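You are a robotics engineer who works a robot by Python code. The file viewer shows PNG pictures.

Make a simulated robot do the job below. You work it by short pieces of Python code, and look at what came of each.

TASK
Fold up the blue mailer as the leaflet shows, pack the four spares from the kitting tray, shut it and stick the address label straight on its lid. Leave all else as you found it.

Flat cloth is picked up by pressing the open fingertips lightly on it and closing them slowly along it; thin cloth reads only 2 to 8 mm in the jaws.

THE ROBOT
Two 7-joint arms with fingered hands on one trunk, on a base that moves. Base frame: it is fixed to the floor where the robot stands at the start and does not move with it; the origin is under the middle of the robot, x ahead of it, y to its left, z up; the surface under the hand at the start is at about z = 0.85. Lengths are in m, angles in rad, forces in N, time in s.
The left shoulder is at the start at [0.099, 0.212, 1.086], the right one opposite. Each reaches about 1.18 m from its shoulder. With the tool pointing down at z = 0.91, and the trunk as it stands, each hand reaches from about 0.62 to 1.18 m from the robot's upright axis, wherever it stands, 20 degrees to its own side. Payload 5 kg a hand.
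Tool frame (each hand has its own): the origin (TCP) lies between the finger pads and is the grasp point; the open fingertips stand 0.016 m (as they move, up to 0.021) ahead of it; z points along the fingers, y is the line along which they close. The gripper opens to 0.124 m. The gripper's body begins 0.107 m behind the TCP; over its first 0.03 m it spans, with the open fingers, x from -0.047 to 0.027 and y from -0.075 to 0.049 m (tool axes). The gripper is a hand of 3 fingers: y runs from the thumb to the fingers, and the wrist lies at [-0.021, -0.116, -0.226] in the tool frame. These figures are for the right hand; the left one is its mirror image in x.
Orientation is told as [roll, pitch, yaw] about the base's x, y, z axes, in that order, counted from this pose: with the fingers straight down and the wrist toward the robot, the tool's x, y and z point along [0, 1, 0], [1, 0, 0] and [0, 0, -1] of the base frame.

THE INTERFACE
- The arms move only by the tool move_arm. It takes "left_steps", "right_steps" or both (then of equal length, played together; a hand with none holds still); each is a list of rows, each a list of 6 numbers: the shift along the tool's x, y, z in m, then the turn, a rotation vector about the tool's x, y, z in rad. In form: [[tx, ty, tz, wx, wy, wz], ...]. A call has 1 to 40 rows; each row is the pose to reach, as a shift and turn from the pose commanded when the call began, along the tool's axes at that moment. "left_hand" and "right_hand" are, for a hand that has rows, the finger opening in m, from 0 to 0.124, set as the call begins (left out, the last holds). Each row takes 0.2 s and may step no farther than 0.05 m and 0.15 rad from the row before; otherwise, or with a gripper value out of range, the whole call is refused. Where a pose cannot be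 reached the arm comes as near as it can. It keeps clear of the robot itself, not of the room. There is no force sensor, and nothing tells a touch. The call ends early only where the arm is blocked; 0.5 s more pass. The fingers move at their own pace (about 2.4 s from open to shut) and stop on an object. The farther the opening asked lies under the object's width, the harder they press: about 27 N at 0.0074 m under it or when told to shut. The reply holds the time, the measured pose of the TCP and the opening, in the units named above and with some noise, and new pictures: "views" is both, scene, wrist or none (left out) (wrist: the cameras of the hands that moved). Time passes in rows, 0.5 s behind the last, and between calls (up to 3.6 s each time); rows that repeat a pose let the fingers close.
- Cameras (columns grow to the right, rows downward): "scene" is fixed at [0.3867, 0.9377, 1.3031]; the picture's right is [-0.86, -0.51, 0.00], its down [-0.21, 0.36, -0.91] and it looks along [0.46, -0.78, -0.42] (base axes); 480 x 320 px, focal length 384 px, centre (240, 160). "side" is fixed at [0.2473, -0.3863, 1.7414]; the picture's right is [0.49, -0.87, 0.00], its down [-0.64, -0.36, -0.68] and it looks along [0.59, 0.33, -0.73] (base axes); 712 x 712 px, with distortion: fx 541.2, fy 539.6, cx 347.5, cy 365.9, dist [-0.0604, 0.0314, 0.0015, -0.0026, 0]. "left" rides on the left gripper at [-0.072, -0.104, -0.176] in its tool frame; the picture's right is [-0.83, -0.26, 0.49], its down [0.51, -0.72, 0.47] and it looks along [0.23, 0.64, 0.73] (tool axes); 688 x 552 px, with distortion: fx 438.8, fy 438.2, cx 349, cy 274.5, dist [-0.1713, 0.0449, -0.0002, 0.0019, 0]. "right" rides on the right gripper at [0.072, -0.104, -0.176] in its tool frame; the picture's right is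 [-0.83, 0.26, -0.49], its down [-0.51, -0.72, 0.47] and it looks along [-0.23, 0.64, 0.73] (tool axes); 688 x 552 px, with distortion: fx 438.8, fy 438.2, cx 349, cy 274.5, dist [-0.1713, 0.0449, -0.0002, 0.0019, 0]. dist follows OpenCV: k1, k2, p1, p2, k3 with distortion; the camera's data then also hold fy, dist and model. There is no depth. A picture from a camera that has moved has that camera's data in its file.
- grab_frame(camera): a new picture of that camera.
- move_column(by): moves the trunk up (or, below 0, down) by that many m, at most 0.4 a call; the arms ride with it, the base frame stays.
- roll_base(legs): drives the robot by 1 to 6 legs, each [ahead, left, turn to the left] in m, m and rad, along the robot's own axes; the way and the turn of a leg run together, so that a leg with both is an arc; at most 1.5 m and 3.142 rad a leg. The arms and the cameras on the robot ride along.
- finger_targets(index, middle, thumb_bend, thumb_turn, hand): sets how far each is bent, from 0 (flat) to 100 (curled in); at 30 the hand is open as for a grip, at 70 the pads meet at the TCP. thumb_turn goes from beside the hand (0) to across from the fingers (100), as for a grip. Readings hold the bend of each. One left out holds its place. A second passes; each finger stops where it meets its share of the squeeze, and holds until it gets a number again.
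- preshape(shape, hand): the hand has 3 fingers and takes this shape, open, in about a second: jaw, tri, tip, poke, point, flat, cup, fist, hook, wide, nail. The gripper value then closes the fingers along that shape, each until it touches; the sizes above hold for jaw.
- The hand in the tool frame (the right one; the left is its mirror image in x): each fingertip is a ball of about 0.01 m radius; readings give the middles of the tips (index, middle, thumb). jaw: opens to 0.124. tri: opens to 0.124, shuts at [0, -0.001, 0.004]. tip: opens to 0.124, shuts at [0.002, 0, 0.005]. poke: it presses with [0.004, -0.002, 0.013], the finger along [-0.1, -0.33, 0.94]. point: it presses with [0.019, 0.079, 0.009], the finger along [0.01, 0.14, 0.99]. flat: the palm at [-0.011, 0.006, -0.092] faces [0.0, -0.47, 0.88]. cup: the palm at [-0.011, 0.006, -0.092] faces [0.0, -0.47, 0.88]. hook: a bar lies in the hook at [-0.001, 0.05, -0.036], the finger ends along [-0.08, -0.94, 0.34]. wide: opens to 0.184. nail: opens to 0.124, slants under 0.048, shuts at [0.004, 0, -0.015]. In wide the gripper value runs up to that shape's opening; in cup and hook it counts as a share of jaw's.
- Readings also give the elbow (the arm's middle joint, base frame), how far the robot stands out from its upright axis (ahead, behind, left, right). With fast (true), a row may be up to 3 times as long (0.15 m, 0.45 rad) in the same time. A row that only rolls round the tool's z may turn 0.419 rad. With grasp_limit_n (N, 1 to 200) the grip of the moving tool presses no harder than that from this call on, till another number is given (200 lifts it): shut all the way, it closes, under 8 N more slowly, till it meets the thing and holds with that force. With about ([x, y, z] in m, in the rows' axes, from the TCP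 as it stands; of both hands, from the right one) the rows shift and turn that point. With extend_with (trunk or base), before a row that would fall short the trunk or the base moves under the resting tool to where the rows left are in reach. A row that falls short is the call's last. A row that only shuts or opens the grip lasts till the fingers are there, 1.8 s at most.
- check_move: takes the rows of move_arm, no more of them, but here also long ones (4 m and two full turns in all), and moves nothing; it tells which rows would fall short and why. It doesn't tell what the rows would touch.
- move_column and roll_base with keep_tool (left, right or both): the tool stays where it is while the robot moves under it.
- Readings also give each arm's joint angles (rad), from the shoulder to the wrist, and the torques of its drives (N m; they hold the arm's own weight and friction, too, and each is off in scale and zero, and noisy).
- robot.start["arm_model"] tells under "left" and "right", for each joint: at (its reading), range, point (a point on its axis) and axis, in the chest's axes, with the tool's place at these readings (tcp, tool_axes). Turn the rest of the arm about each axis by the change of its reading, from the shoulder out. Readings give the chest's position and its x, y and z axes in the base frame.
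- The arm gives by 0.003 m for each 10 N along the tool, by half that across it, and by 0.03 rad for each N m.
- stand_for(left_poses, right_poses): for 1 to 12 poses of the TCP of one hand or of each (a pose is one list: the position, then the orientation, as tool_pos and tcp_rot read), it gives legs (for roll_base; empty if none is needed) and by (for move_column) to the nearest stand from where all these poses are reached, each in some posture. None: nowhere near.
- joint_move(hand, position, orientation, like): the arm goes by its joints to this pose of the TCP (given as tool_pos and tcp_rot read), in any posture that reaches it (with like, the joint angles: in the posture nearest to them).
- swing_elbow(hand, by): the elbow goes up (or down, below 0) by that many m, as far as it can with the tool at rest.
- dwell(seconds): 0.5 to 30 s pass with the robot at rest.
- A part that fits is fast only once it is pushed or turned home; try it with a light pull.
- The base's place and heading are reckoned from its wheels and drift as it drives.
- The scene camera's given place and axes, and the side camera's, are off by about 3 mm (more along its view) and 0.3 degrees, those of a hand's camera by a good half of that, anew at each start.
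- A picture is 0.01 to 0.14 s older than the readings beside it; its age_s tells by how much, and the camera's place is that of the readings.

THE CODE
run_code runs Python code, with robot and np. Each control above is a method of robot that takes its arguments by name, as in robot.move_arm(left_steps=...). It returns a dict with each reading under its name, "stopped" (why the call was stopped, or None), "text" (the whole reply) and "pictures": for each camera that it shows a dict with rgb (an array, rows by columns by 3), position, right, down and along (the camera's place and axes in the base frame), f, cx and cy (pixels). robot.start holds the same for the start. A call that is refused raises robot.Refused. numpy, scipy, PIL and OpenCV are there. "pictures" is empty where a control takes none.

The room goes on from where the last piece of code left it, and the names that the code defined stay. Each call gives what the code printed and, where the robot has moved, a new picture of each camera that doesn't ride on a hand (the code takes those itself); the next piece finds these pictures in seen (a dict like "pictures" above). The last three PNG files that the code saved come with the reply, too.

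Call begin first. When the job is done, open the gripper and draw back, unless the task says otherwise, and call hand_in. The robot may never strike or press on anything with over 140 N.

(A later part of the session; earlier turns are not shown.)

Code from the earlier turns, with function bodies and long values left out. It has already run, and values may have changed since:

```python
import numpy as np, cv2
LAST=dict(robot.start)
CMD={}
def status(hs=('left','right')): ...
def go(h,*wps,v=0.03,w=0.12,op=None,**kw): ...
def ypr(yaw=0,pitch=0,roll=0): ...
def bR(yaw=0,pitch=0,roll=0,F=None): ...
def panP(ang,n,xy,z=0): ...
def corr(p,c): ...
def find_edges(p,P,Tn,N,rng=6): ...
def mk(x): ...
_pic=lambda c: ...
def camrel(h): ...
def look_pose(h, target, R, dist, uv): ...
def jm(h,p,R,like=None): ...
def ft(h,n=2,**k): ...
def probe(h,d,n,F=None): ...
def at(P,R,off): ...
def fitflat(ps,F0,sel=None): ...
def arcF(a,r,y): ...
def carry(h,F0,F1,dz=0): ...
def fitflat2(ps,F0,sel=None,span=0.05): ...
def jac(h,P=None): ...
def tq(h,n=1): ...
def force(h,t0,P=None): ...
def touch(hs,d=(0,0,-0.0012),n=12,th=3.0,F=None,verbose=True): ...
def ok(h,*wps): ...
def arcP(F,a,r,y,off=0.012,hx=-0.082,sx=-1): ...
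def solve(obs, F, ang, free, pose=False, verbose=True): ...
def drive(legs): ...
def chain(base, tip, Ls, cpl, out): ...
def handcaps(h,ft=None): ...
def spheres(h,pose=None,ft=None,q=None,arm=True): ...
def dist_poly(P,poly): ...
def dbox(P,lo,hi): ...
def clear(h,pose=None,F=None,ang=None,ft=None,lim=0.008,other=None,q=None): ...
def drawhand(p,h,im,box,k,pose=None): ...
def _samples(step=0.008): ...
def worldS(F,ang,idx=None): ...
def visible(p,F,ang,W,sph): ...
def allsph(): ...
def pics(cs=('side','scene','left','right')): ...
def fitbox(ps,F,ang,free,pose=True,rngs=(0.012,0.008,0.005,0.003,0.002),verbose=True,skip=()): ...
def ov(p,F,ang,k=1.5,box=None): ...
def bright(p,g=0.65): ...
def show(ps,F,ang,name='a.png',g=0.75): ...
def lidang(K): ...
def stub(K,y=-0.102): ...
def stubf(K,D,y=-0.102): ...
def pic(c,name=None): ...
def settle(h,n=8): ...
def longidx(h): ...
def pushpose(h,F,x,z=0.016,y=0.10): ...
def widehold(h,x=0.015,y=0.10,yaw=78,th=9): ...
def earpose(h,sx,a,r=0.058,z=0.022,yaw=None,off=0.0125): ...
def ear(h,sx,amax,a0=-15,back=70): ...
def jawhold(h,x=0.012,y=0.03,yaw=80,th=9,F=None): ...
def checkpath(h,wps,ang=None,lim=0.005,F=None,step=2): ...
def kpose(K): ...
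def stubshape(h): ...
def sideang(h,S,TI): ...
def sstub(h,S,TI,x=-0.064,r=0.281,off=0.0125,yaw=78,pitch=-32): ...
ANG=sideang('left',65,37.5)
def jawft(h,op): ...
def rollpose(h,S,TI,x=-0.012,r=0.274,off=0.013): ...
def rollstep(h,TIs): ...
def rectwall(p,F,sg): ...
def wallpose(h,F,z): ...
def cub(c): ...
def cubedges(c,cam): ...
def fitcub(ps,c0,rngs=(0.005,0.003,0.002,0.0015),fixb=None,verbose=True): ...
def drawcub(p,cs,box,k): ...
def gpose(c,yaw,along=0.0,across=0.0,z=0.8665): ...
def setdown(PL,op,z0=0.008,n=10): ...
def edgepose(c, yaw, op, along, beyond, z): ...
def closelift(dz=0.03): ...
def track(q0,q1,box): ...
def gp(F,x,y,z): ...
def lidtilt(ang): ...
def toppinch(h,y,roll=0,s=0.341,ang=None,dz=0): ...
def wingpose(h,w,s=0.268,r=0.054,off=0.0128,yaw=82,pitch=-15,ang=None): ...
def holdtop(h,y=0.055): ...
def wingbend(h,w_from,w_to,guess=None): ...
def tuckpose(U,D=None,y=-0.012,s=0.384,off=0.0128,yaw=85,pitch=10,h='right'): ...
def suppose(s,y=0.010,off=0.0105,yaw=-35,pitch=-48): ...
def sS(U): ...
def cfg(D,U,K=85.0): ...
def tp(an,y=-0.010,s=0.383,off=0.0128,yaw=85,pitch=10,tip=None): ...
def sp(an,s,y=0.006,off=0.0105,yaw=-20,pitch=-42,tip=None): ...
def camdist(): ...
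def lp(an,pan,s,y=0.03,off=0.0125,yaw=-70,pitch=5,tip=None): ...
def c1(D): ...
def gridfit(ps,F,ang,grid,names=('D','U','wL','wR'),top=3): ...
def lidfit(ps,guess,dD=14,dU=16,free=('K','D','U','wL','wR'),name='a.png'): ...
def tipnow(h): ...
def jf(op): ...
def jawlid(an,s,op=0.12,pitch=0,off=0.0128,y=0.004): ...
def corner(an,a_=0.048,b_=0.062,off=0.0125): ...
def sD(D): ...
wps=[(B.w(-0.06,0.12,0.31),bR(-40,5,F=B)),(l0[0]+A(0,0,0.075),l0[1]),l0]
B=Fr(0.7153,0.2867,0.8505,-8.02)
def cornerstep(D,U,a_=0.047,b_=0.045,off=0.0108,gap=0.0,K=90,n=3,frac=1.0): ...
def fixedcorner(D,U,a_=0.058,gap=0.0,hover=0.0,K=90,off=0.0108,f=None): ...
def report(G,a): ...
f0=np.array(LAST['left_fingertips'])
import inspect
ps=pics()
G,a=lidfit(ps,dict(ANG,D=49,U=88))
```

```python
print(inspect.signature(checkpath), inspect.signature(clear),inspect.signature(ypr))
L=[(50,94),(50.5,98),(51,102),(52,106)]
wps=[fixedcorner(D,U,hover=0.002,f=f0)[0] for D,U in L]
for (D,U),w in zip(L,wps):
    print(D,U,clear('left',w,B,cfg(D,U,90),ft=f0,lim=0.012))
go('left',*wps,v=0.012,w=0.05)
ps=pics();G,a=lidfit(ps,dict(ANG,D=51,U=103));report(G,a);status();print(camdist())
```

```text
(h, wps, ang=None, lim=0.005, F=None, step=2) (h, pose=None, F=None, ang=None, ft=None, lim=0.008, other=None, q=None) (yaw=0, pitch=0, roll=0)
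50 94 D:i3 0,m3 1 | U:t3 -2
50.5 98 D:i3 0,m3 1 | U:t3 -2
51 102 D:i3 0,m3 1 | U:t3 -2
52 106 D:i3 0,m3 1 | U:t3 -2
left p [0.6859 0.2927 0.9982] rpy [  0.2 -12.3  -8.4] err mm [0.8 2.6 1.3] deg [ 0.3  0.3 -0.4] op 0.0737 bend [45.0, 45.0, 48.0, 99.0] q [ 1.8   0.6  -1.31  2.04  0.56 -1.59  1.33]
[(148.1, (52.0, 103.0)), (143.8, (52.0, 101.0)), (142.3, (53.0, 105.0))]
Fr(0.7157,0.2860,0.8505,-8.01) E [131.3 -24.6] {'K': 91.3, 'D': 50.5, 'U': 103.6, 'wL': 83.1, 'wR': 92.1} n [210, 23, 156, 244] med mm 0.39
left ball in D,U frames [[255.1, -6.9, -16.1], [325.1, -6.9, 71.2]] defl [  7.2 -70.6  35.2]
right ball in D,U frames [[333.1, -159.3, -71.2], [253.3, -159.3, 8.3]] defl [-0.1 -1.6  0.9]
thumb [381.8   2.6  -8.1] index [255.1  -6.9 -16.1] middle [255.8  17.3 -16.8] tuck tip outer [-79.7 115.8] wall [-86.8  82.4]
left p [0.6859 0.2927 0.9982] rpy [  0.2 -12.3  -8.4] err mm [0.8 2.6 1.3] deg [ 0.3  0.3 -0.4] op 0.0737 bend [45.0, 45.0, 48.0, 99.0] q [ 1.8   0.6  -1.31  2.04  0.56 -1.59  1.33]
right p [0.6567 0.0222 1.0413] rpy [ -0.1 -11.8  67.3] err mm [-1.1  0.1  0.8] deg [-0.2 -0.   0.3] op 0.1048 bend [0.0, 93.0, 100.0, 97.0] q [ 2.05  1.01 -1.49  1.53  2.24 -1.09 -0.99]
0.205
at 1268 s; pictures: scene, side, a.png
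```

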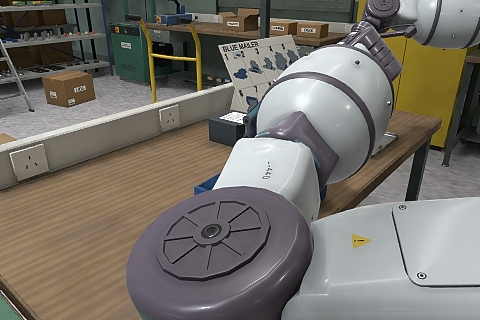

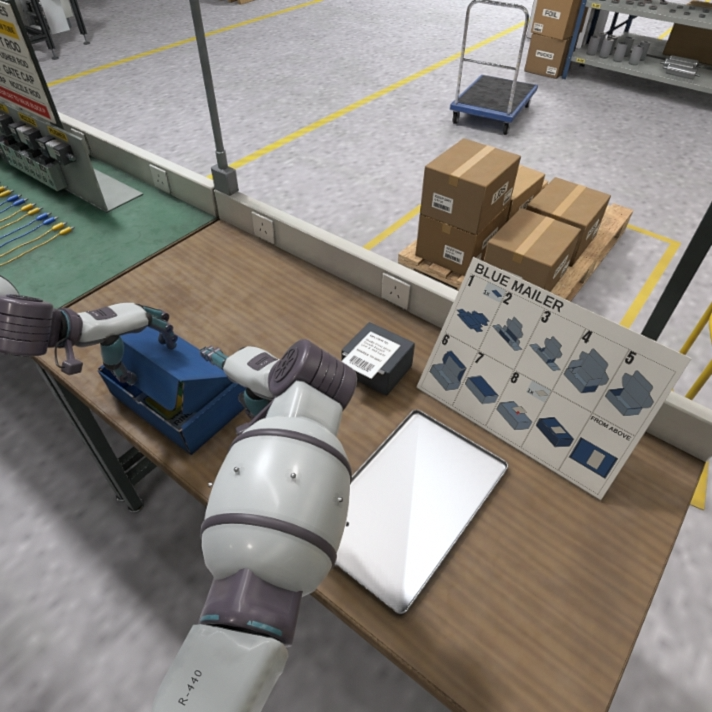

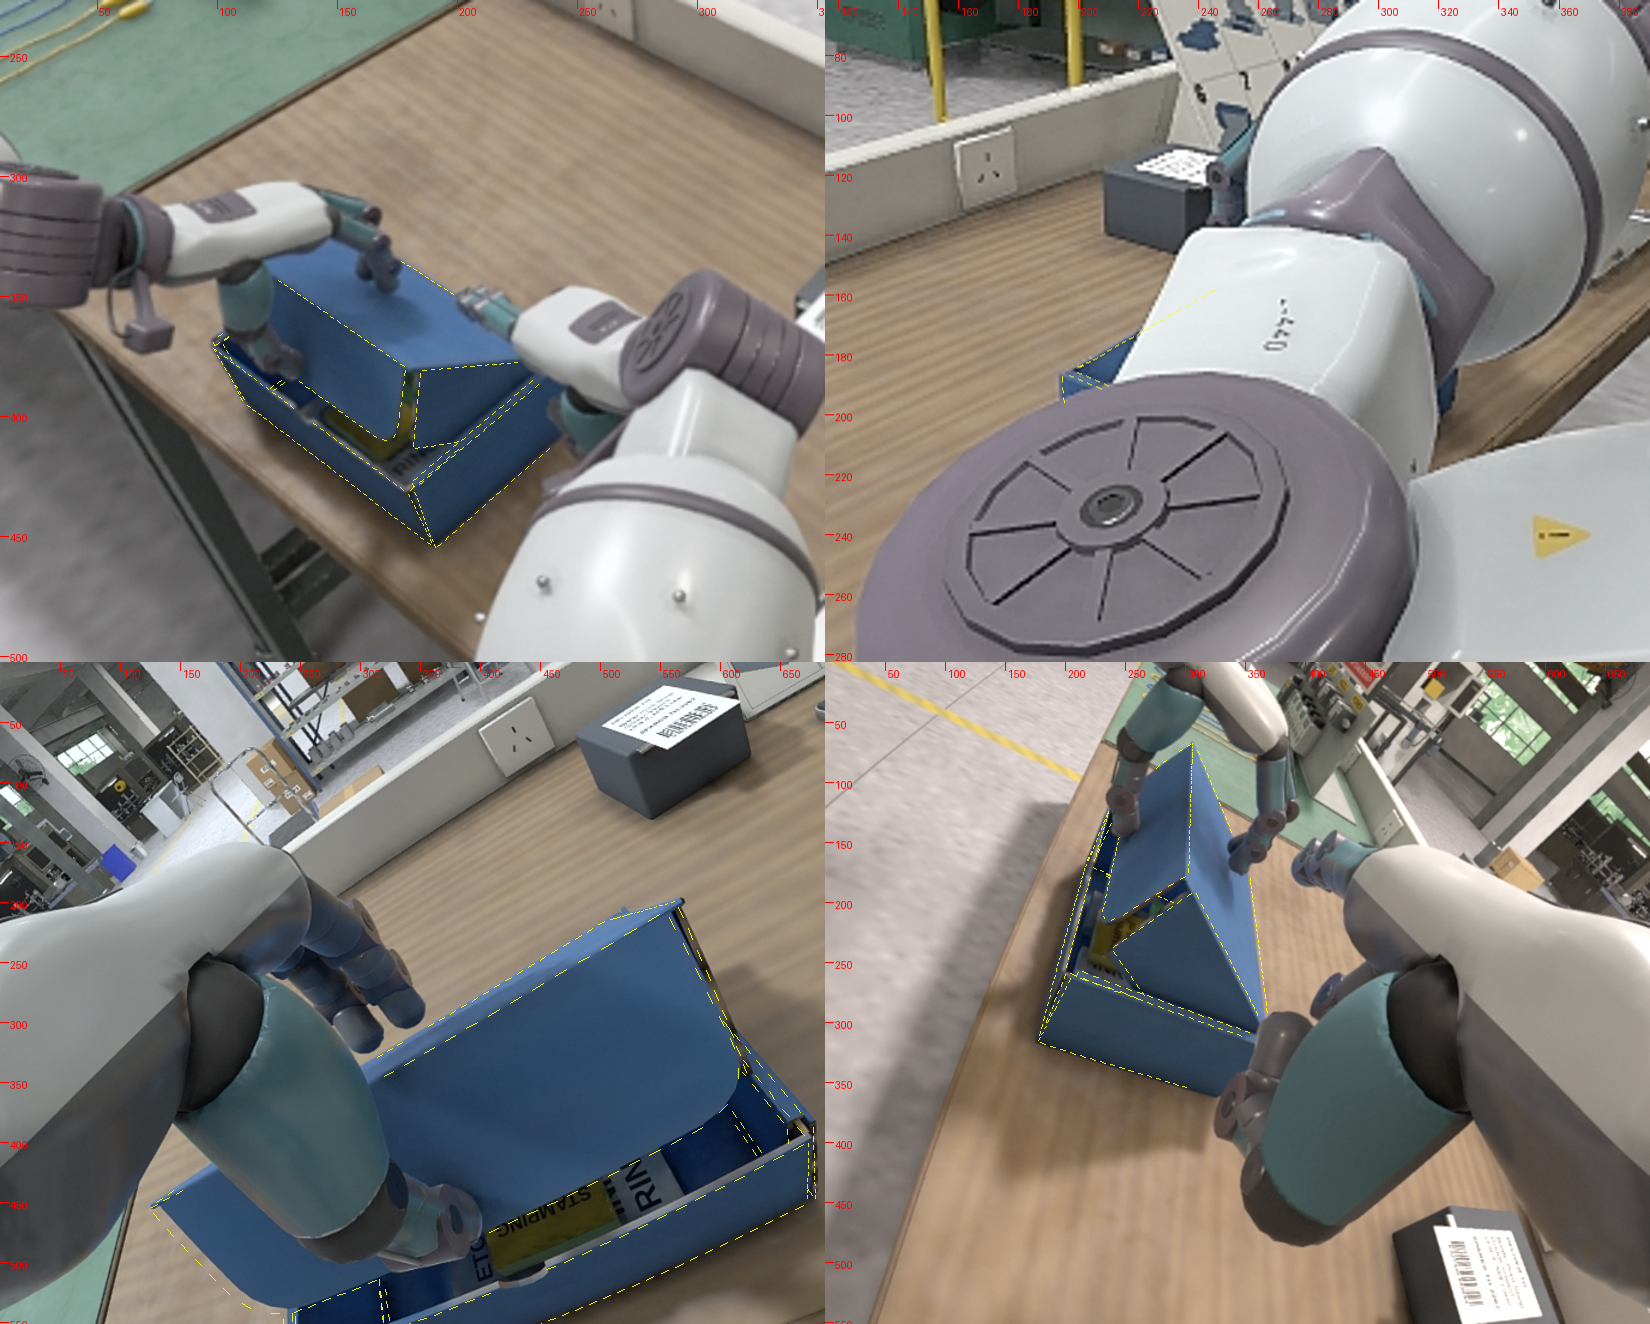

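```python
print(np.array(LAST['left_fingertips']))
L=[(54,106),(56.5,106),(59,106)]
wps=[fixedcorner(D,U,hover=0.001,f=f0)[0] for D,U in L]
go('left',*wps,v=0.012,w=0.05)
ps=pics();G,a=lidfit(ps,dict(ANG,D=58,U=104));report(G,a);status();print(camdist());print(np.array(LAST['left_fingertips']))
```

```text
[[-0.0091  0.048   0.0055]
 [ 0.0151  0.0479  0.0046]
 [-0.0003 -0.0495  0.0033]]
left p [0.6789 0.2919 0.9819] rpy [  0.  -18.5  -8. ] err mm [ 0.3  0.8 -0.1] deg [0.  0.2 0.1] op 0.0767 bend [45.0, 45.0, 45.0, 99.0] q [ 1.76  0.61 -1.35  2.09  0.4  -1.58  1.38]
[(162.0, (59.0, 104.0)), (159.5, (60.0, 106.0)), (158.6, (60.0, 104.0))]
Fr(0.7151,0.2861,0.8505,-8.17) E [130.7 -24.5] {'K': 90.9, 'D': 58.1, 'U': 105.0, 'wL': 82.7, 'wR': 91.0} n [187, 76, 137, 234] med mm 0.37
left ball in D,U frames [[253.2, -8.4, -13.9], [329.5, -8.4, 72.5]] defl [  7.2 -70.6  35.2]
right ball in D,U frames [[322.7, -159.3, -91.9], [236.2, -159.3, 25.5]] defl [-0.1 -1.6  0.9]
thumb [382.2   0.7  -8.2] index [253.2  -8.4 -13.9] middle [254.   15.8 -14.4] tuck tip outer [-80.2  95.2] wall [-86.8  82.4]
left p [0.6789 0.2919 0.9819] rpy [  0.  -18.5  -8. ] err mm [ 0.3  0.8 -0.1] deg [0.  0.2 0.1] op 0.0767 bend [45.0, 45.0, 45.0, 99.0] q [ 1.76  0.61 -1.35  2.09  0.4  -1.58  1.38]
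right p [0.6567 0.0223 1.0414] rpy [ -0.1 -11.8  67.3] err mm [-1.1  0.2  0.9] deg [-0.2 -0.   0.3] op 0.1048 bend [0.0, 93.0, 100.0, 97.0] q [ 2.05  1.01 -1.49  1.53  2.24 -1.09 -0.99]
0.21
[[-0.0091  0.048   0.0055]
 [ 0.0151  0.0479  0.0046]
 [ 0.0003 -0.0483  0.0032]]
at 1269 s; pictures: scene, side, a.png
```

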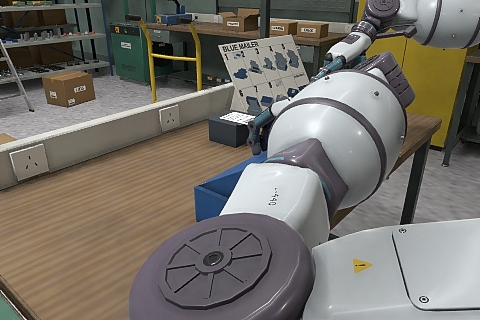

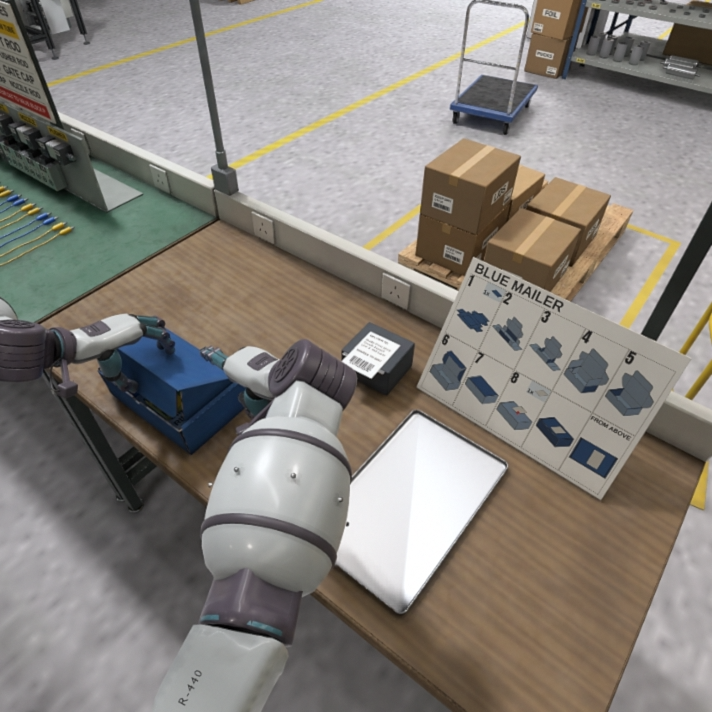

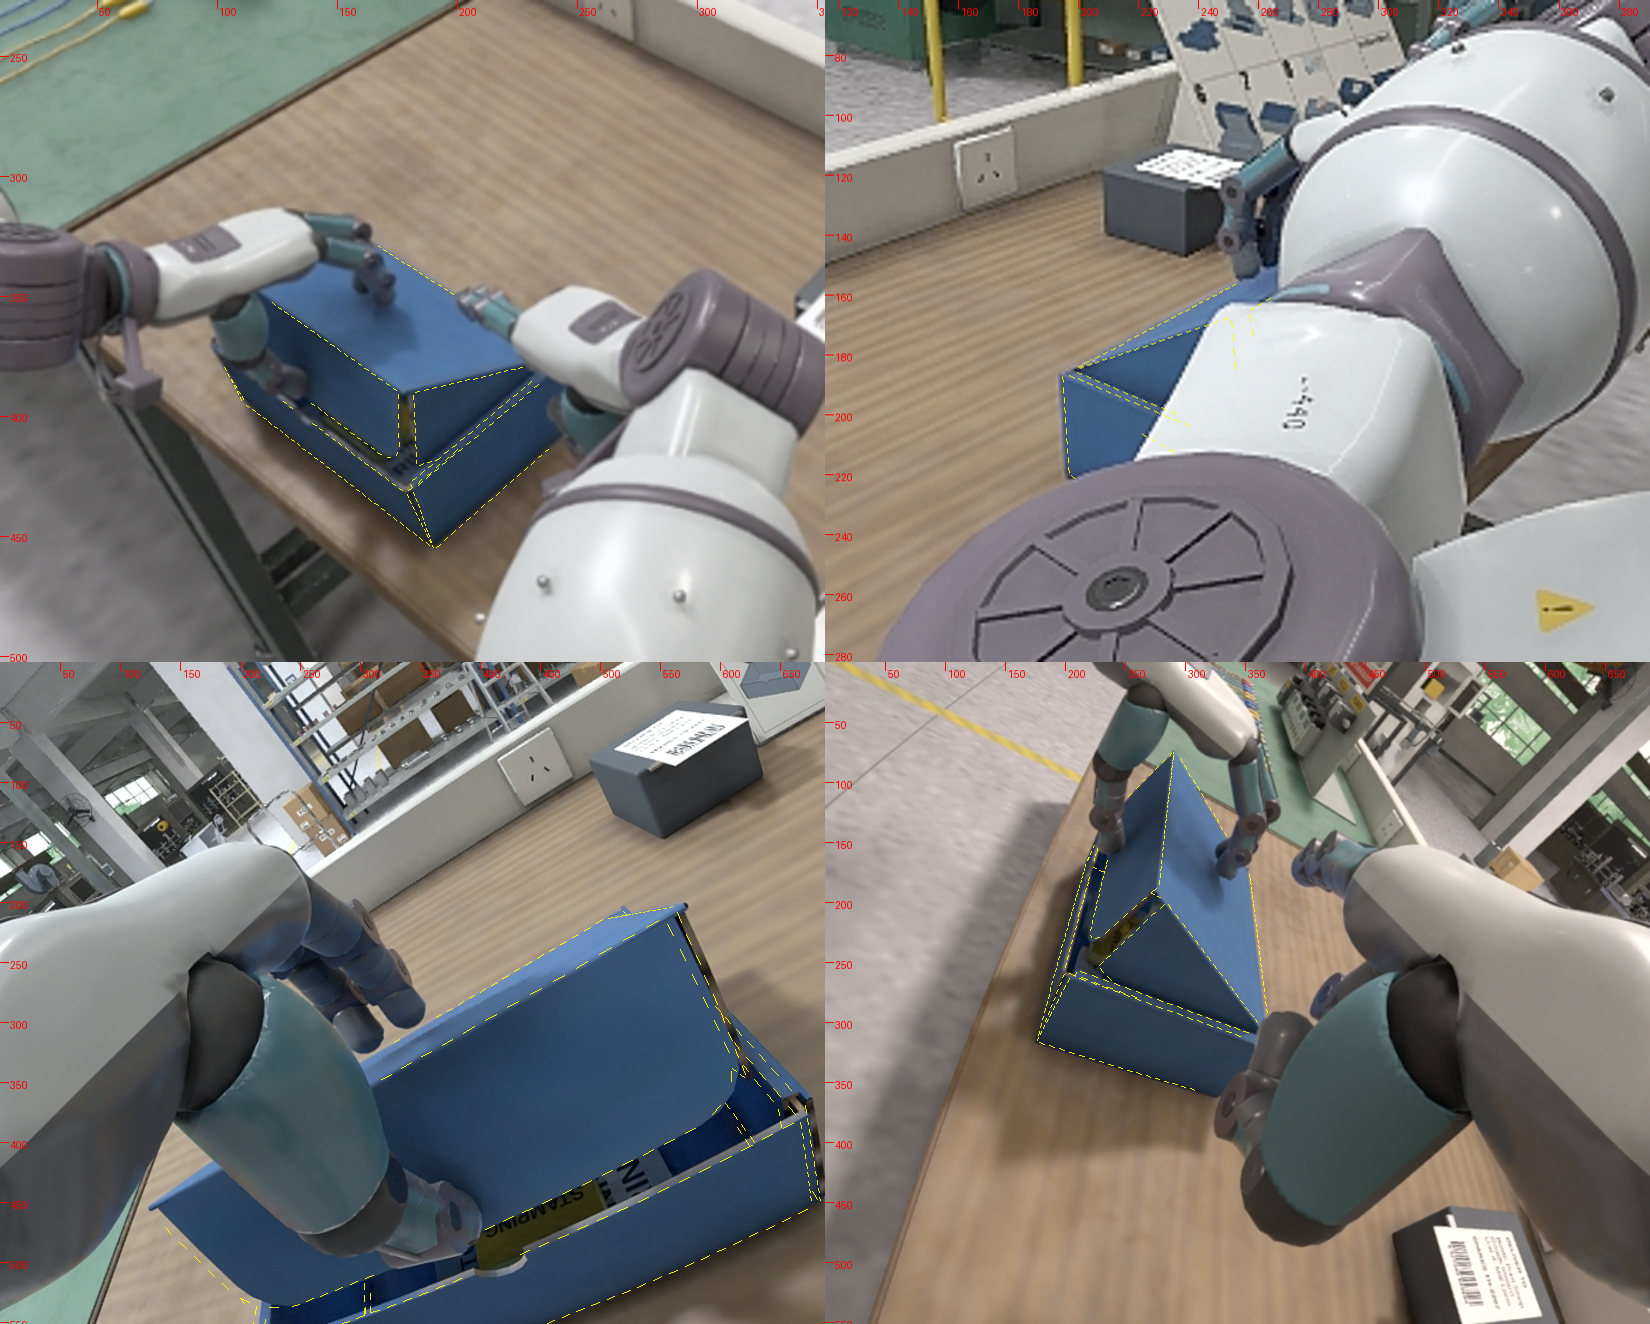

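```python
L=[(61,106),(63,105.5),(65,105),(66.5,104.5)]
wps=[fixedcorner(D,U,hover=0.0,f=f0)[0] for D,U in L]
for (D,U),w in zip(L,wps):
    print(D,U,clear('left',w,B,cfg(D,U,90),ft=f0,lim=0.012))
go('left',*wps,v=0.012,w=0.05)
ps=pics();G,a=lidfit(ps,dict(ANG,D=66,U=103));report(G,a);status();print(camdist());print(np.array(LAST['left_fingertips']))
```

```text
61 106 D:i3 -2,m3 -1 | U:t3 -2
63 105.5 F:t3 11 | D:i3 -2,m3 -1 | U:t3 -2
65 105 F:t3 6 | D:i3 -2,m3 -1 | U:t3 -2
66.5 104.5 F:t3 3 | D:i3 -2,m3 -1 | U:t3 -2
left p [0.6712 0.2934 0.9656] rpy [  0.  -25.4  -8. ] err mm [-1.   1.4 -0.4] deg [0.  0.  0.1] op 0.0758 bend [45.0, 45.0, 46.0, 99.0] q [ 1.73  0.63 -1.41  2.14  0.22 -1.58  1.45]
[(176.7, (67.0, 105.0)), (175.9, (67.0, 103.0)), (173.1, (67.0, 101.0))]
Fr(0.7155,0.2862,0.8505,-8.22) E [131.  -24.4] {'K': 91.1, 'D': 65.4, 'U': 104.3, 'wL': 86.9, 'wR': 92.2} n [175, 118, 129, 240] med mm 0.4
left ball in D,U frames [[254.9, -8.1, -12.1], [330.0, -8.1, 70.5]] defl [  7.2 -70.6  35.2]
right ball in D,U frames [[309.0, -159.5, -112.4], [219.5, -159.5, 42.9]] defl [-0.1 -1.6  0.9]
thumb [382.6   0.9 -10.2] index [254.9  -8.1 -12.1] middle [255.7  16.1 -12.6] tuck tip outer [-81.6  74. ] wall [-86.8  82.4]
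left p [0.6712 0.2934 0.9656] rpy [  0.  -25.4  -8. ] err mm [-1.   1.4 -0.4] deg [0.  0.  0.1] op 0.0758 bend [45.0, 45.0, 46.0, 99.0] q [ 1.73  0.63 -1.41  2.14  0.22 -1.58  1.45]
right p [0.6568 0.0222 1.0415] rpy [ -0.1 -11.8  67.3] err mm [-1.   0.1  1. ] deg [-0.2 -0.   0.3] op 0.1048 bend [0.0, 93.0, 100.0, 97.0] q [ 2.05  1.02 -1.49  1.53  2.24 -1.09 -0.99]
0.214
[[-0.0091  0.048   0.0055]
 [ 0.0151  0.0479  0.0046]
 [ 0.0003 -0.0483  0.0032]]
at 1270 s; pictures: scene, side, a.png
```

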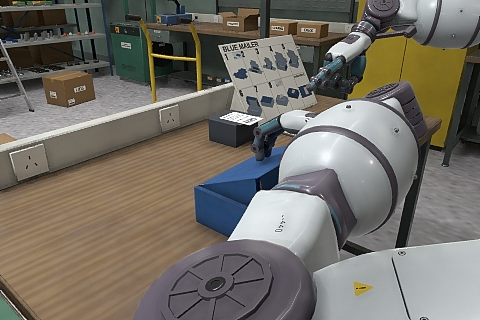

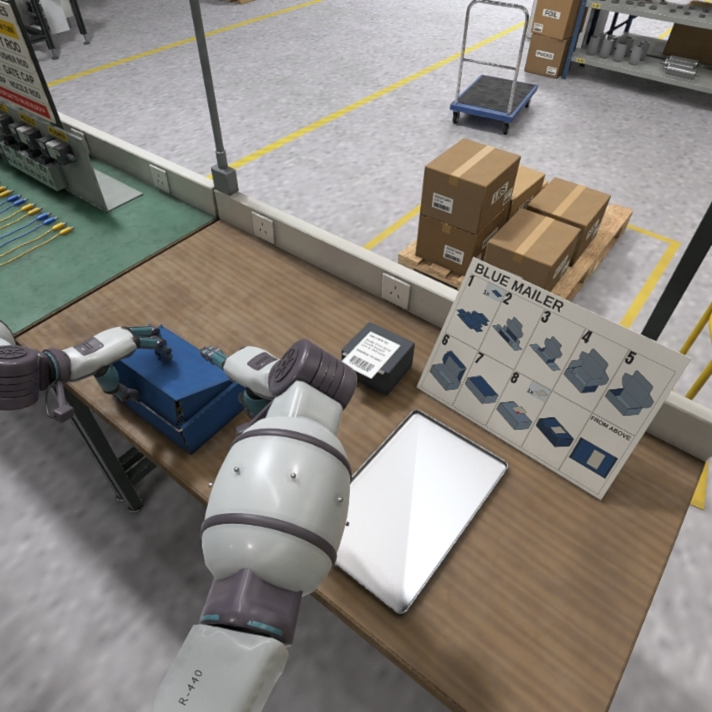

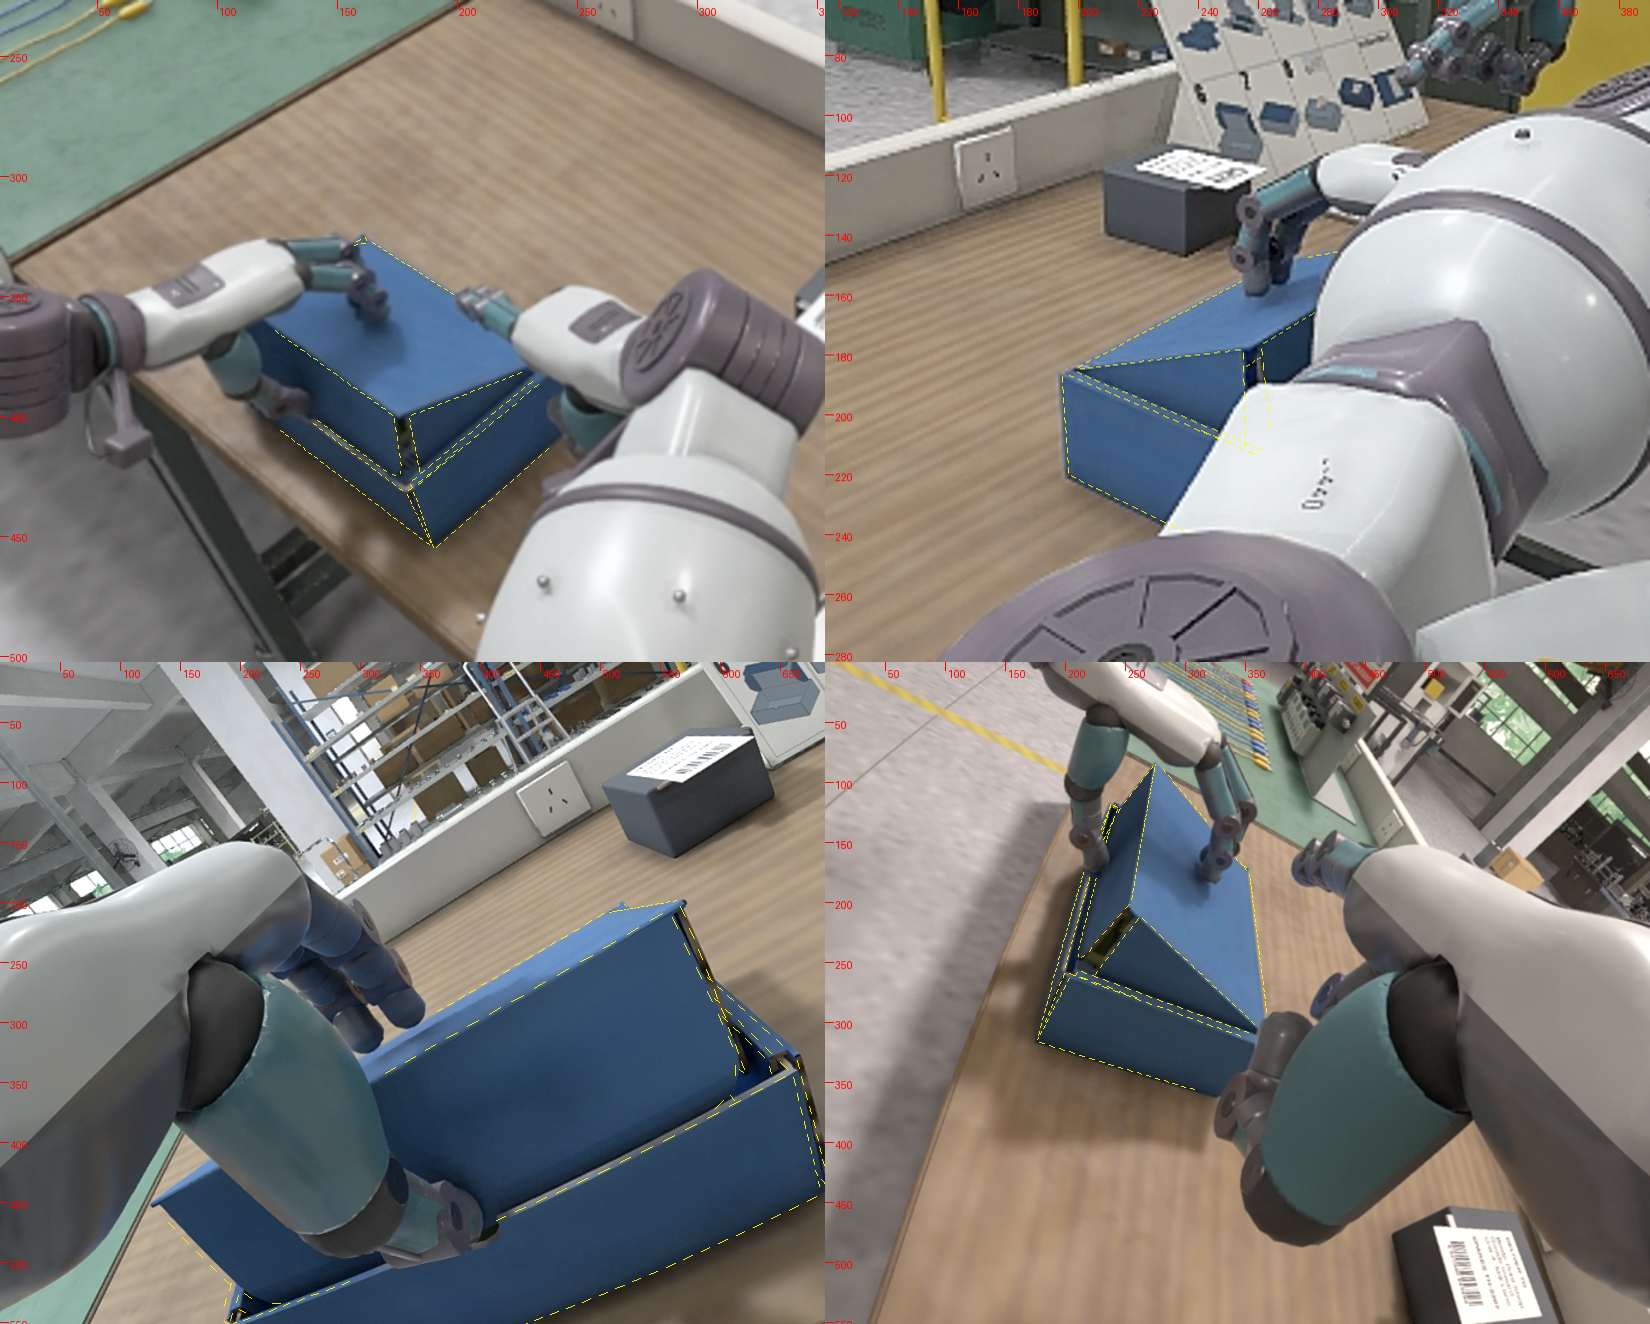

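```python
f1=np.array(LAST['left_fingertips']);fm=f1[:2].mean(0)
def flid(D,pitch,s=0.2553,off=0.0112,y=0.004,K=90):
    return at(B.w(panP(cfg(D,100,K),'D',(s,y),-off)),bR(0,pitch,F=B),fm)
print(B.l(CMD['left'][0]+CMD['left'][1]@fm), panP(cfg(66.5,100,90),'D',(0.2553,0.004),-0.0112))
L=[(67.3,-22,0.2545),(68.2,-17,0.2545),(69.5,-11,0.2545),(71.5,-5,0.2545),(74,0,0.2545)]
wps=[flid(D,p,s) for D,p,s in L]
for (D,p,s),w in zip(L,wps):
    print(D,p,(B.l(w[0]+w[1]@f1[2])*1000).round(0),clear('left',w,B,cfg(D,98,90),ft=f1,lim=0.012))
go('left',*wps,v=0.015,w=0.10)
ps=pics();G,a=lidfit(ps,dict(ANG,D=73,U=98),dU=8);report(G,a);status();print(camdist());print(np.array(LAST['left_fingertips']))
```

```text
[0.0021 0.0022 0.1315] [0.0018 0.004  0.1301]
67.3 -22 [-88.   1.  94.] F:t3 4 | D:i3 -1,m3 -1 | U:t3 -5
68.2 -17 [-91.   1. 101.] F:t3 10 | D:i3 -1,m3 -0 | U:t3 0
69.5 -11 [-95.   1. 109.] D:i3 -1,m3 -0 | U:t3 6
71.5 -5 [-97.   1. 116.] D:i3 -1,m3 -0 | U:t3 10
74 0 [-99.   1. 121.] D:i3 -1,m3 -0
left p [0.6654 0.2954 0.9757] rpy [-0.2 -0.2 -8.3] err mm [0.3 0.6 1.2] deg [-0.2 -0.1 -0.2] op 0.0757 bend [46.0, 45.0, 46.0, 100.0] q [ 1.8   0.58 -1.27  1.98  0.77 -1.63  1.28]
[(135.3, (74.0, 100.0)), (132.5, (74.0, 106.0)), (132.5, (74.0, 104.0))]
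Fr(0.7151,0.2861,0.8505,-8.16) E [130.6 -24.5] {'K': 91.3, 'D': 71.5, 'U': 100.9, 'wL': 132.7, 'wR': 98.3} n [171, 26, 153, 217] med mm 0.39
left ball in D,U frames [[253.9, -6.6, -11.8], [326.2, -6.6, 71.6]] defl [  7.6 -71.3  33.9]
right ball in D,U frames [[294.9, -159.4, -127.5], [204.9, -159.4, 53.1]] defl [-0.1 -1.6  0.9]
thumb [336.1   2.2 -24. ] index [253.9  -6.6 -11.8] middle [252.7  18.3 -11.1] tuck tip outer [-84.3  57. ] wall [-86.8  82.4]
left p [0.6654 0.2954 0.9757] rpy [-0.2 -0.2 -8.3] err mm [0.3 0.6 1.2] deg [-0.2 -0.1 -0.2] op 0.0757 bend [46.0, 45.0, 46.0, 100.0] q [ 1.8   0.58 -1.27  1.98  0.77 -1.63  1.28]
right p [0.6573 0.0221 1.0411] rpy [ -0.1 -11.8  67.3] err mm [-0.5 -0.   0.6] deg [-0.2 -0.   0.3] op 0.1048 bend [0.0, 93.0, 100.0, 97.0] q [ 2.05  1.01 -1.49  1.53  2.24 -1.09 -0.99]
0.211
[[-0.0087  0.0473  0.0042]
 [ 0.0162  0.0482  0.0051]
 [ 0.     -0.0488  0.0031]]
at 1272 s; pictures: scene, side, a.png
```

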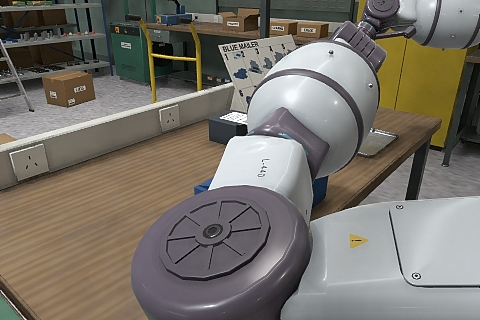

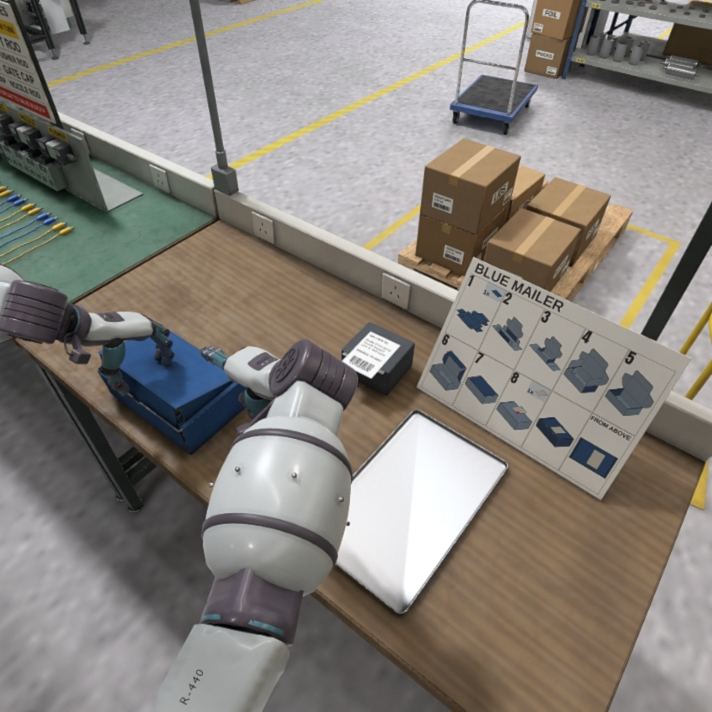

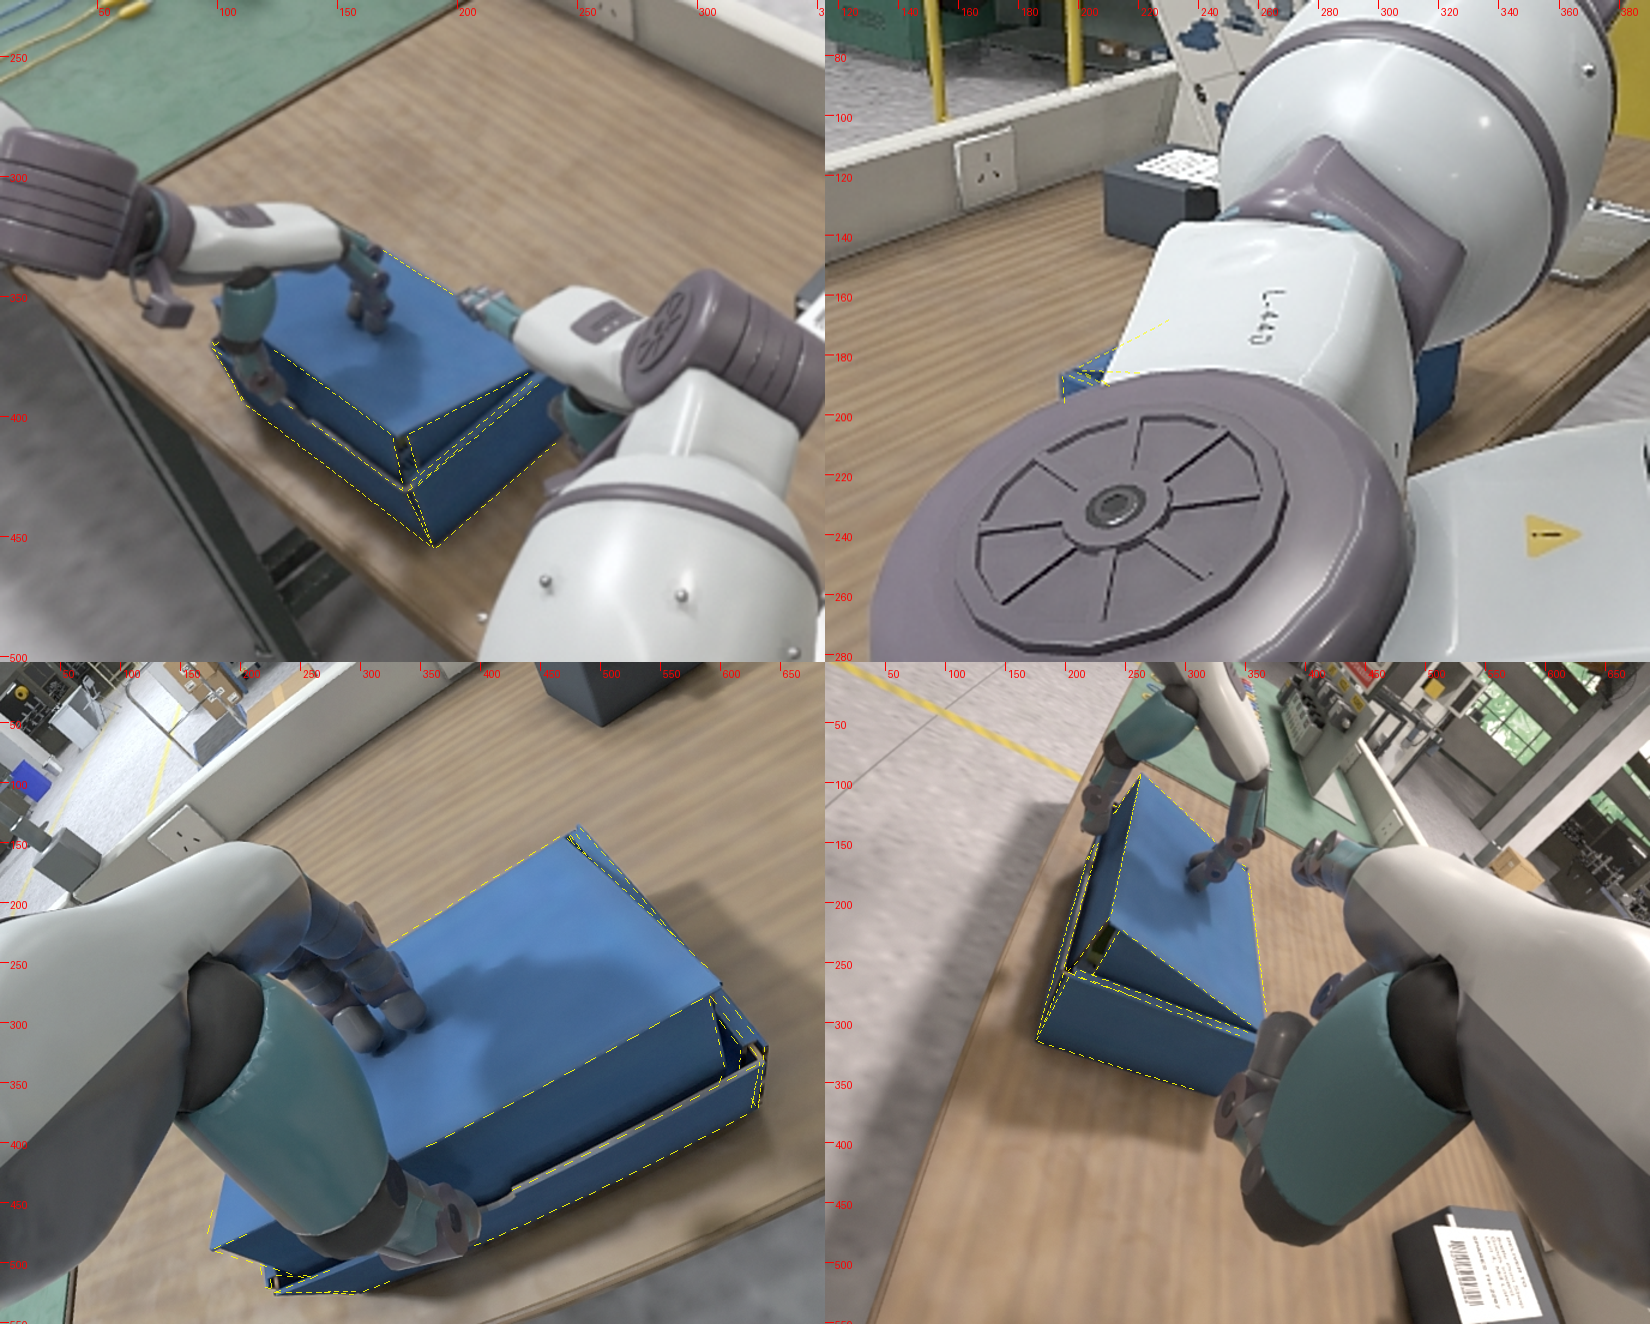

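```python
L=[(77,1,0.2545),(80,2,0.2545),(84,4,0.2545)]
wps=[flid(D,p,s) for D,p,s in L]
for (D,p,s),w in zip(L,wps):
    print(D,p,(B.l(w[0]+w[1]@f1[2])*1000).round(0),clear('left',w,B,cfg(D,95,90),ft=f1,lim=0.012))
go('left',*wps,v=0.015,w=0.10)
ps=pics();G,a=lidfit(ps,dict(ANG,D=83,U=94),dD=8,dU=4,free=('K','D','F'));report(G,a);status();print(camdist());print(np.array(LAST['left_fingertips']))
```

```text
77 1 [-101.    1.  118.] D:i3 -1,m3 -0
80 2 [-102.    1.  115.] D:i3 -1,m3 -0
84 4 [-104.    1.  112.] D:i3 -1,m3 -0
left p [0.6612 0.2946 0.9622] rpy [-0.1  3.7 -8.3] err mm [ 0.5 -0.8 -0.4] deg [-0.2 -0.3 -0.3] op 0.0746 bend [46.0, 46.0, 46.0, 100.0] q [ 1.78  0.57 -1.26  1.94  0.83 -1.64  1.26]
[(130.4, (84.0, 90.0)), (128.7, (83.0, 90.0)), (124.0, (84.0, 92.0))]
Fr(0.7155,0.2859,0.8505,-8.05) E [131.1 -24.7] {'K': 90.8, 'D': 82.9, 'F': 87.7} n [189, 29, 164, 211] med mm 0.36
left ball in D,U frames [[252.7, -8.6, -10.7], [313.8, -8.6, 71.8]] defl [  6.9 -70.3  34.8]
right ball in D,U frames [[270.1, -158.9, -149.9], [174.6, -158.9, 54.4]] defl [-0.1 -1.6  0.9]
thumb [316.1   1.3 -25.3] index [252.7  -8.6 -10.7] middle [254.3  17.3 -10.4] tuck tip outer [-89.8  26.9] wall [-85.2  82.4]
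left p [0.6612 0.2946 0.9622] rpy [-0.1  3.7 -8.3] err mm [ 0.5 -0.8 -0.4] deg [-0.2 -0.3 -0.3] op 0.0746 bend [46.0, 46.0, 46.0, 100.0] q [ 1.78  0.57 -1.26  1.94  0.83 -1.64  1.26]
right p [0.6571 0.0223 1.0412] rpy [ -0.1 -11.7  67.4] err mm [-0.7  0.2  0.7] deg [-0.3  0.1  0.4] op 0.1048 bend [0.0, 93.0, 100.0, 97.0] q [ 2.05  1.01 -1.49  1.53  2.24 -1.09 -0.99]
0.217
[[-0.0094  0.0483  0.0051]
 [ 0.0165  0.0466  0.0053]
 [ 0.     -0.0488  0.0031]]
at 1273 s; pictures: scene, side, a.png
```

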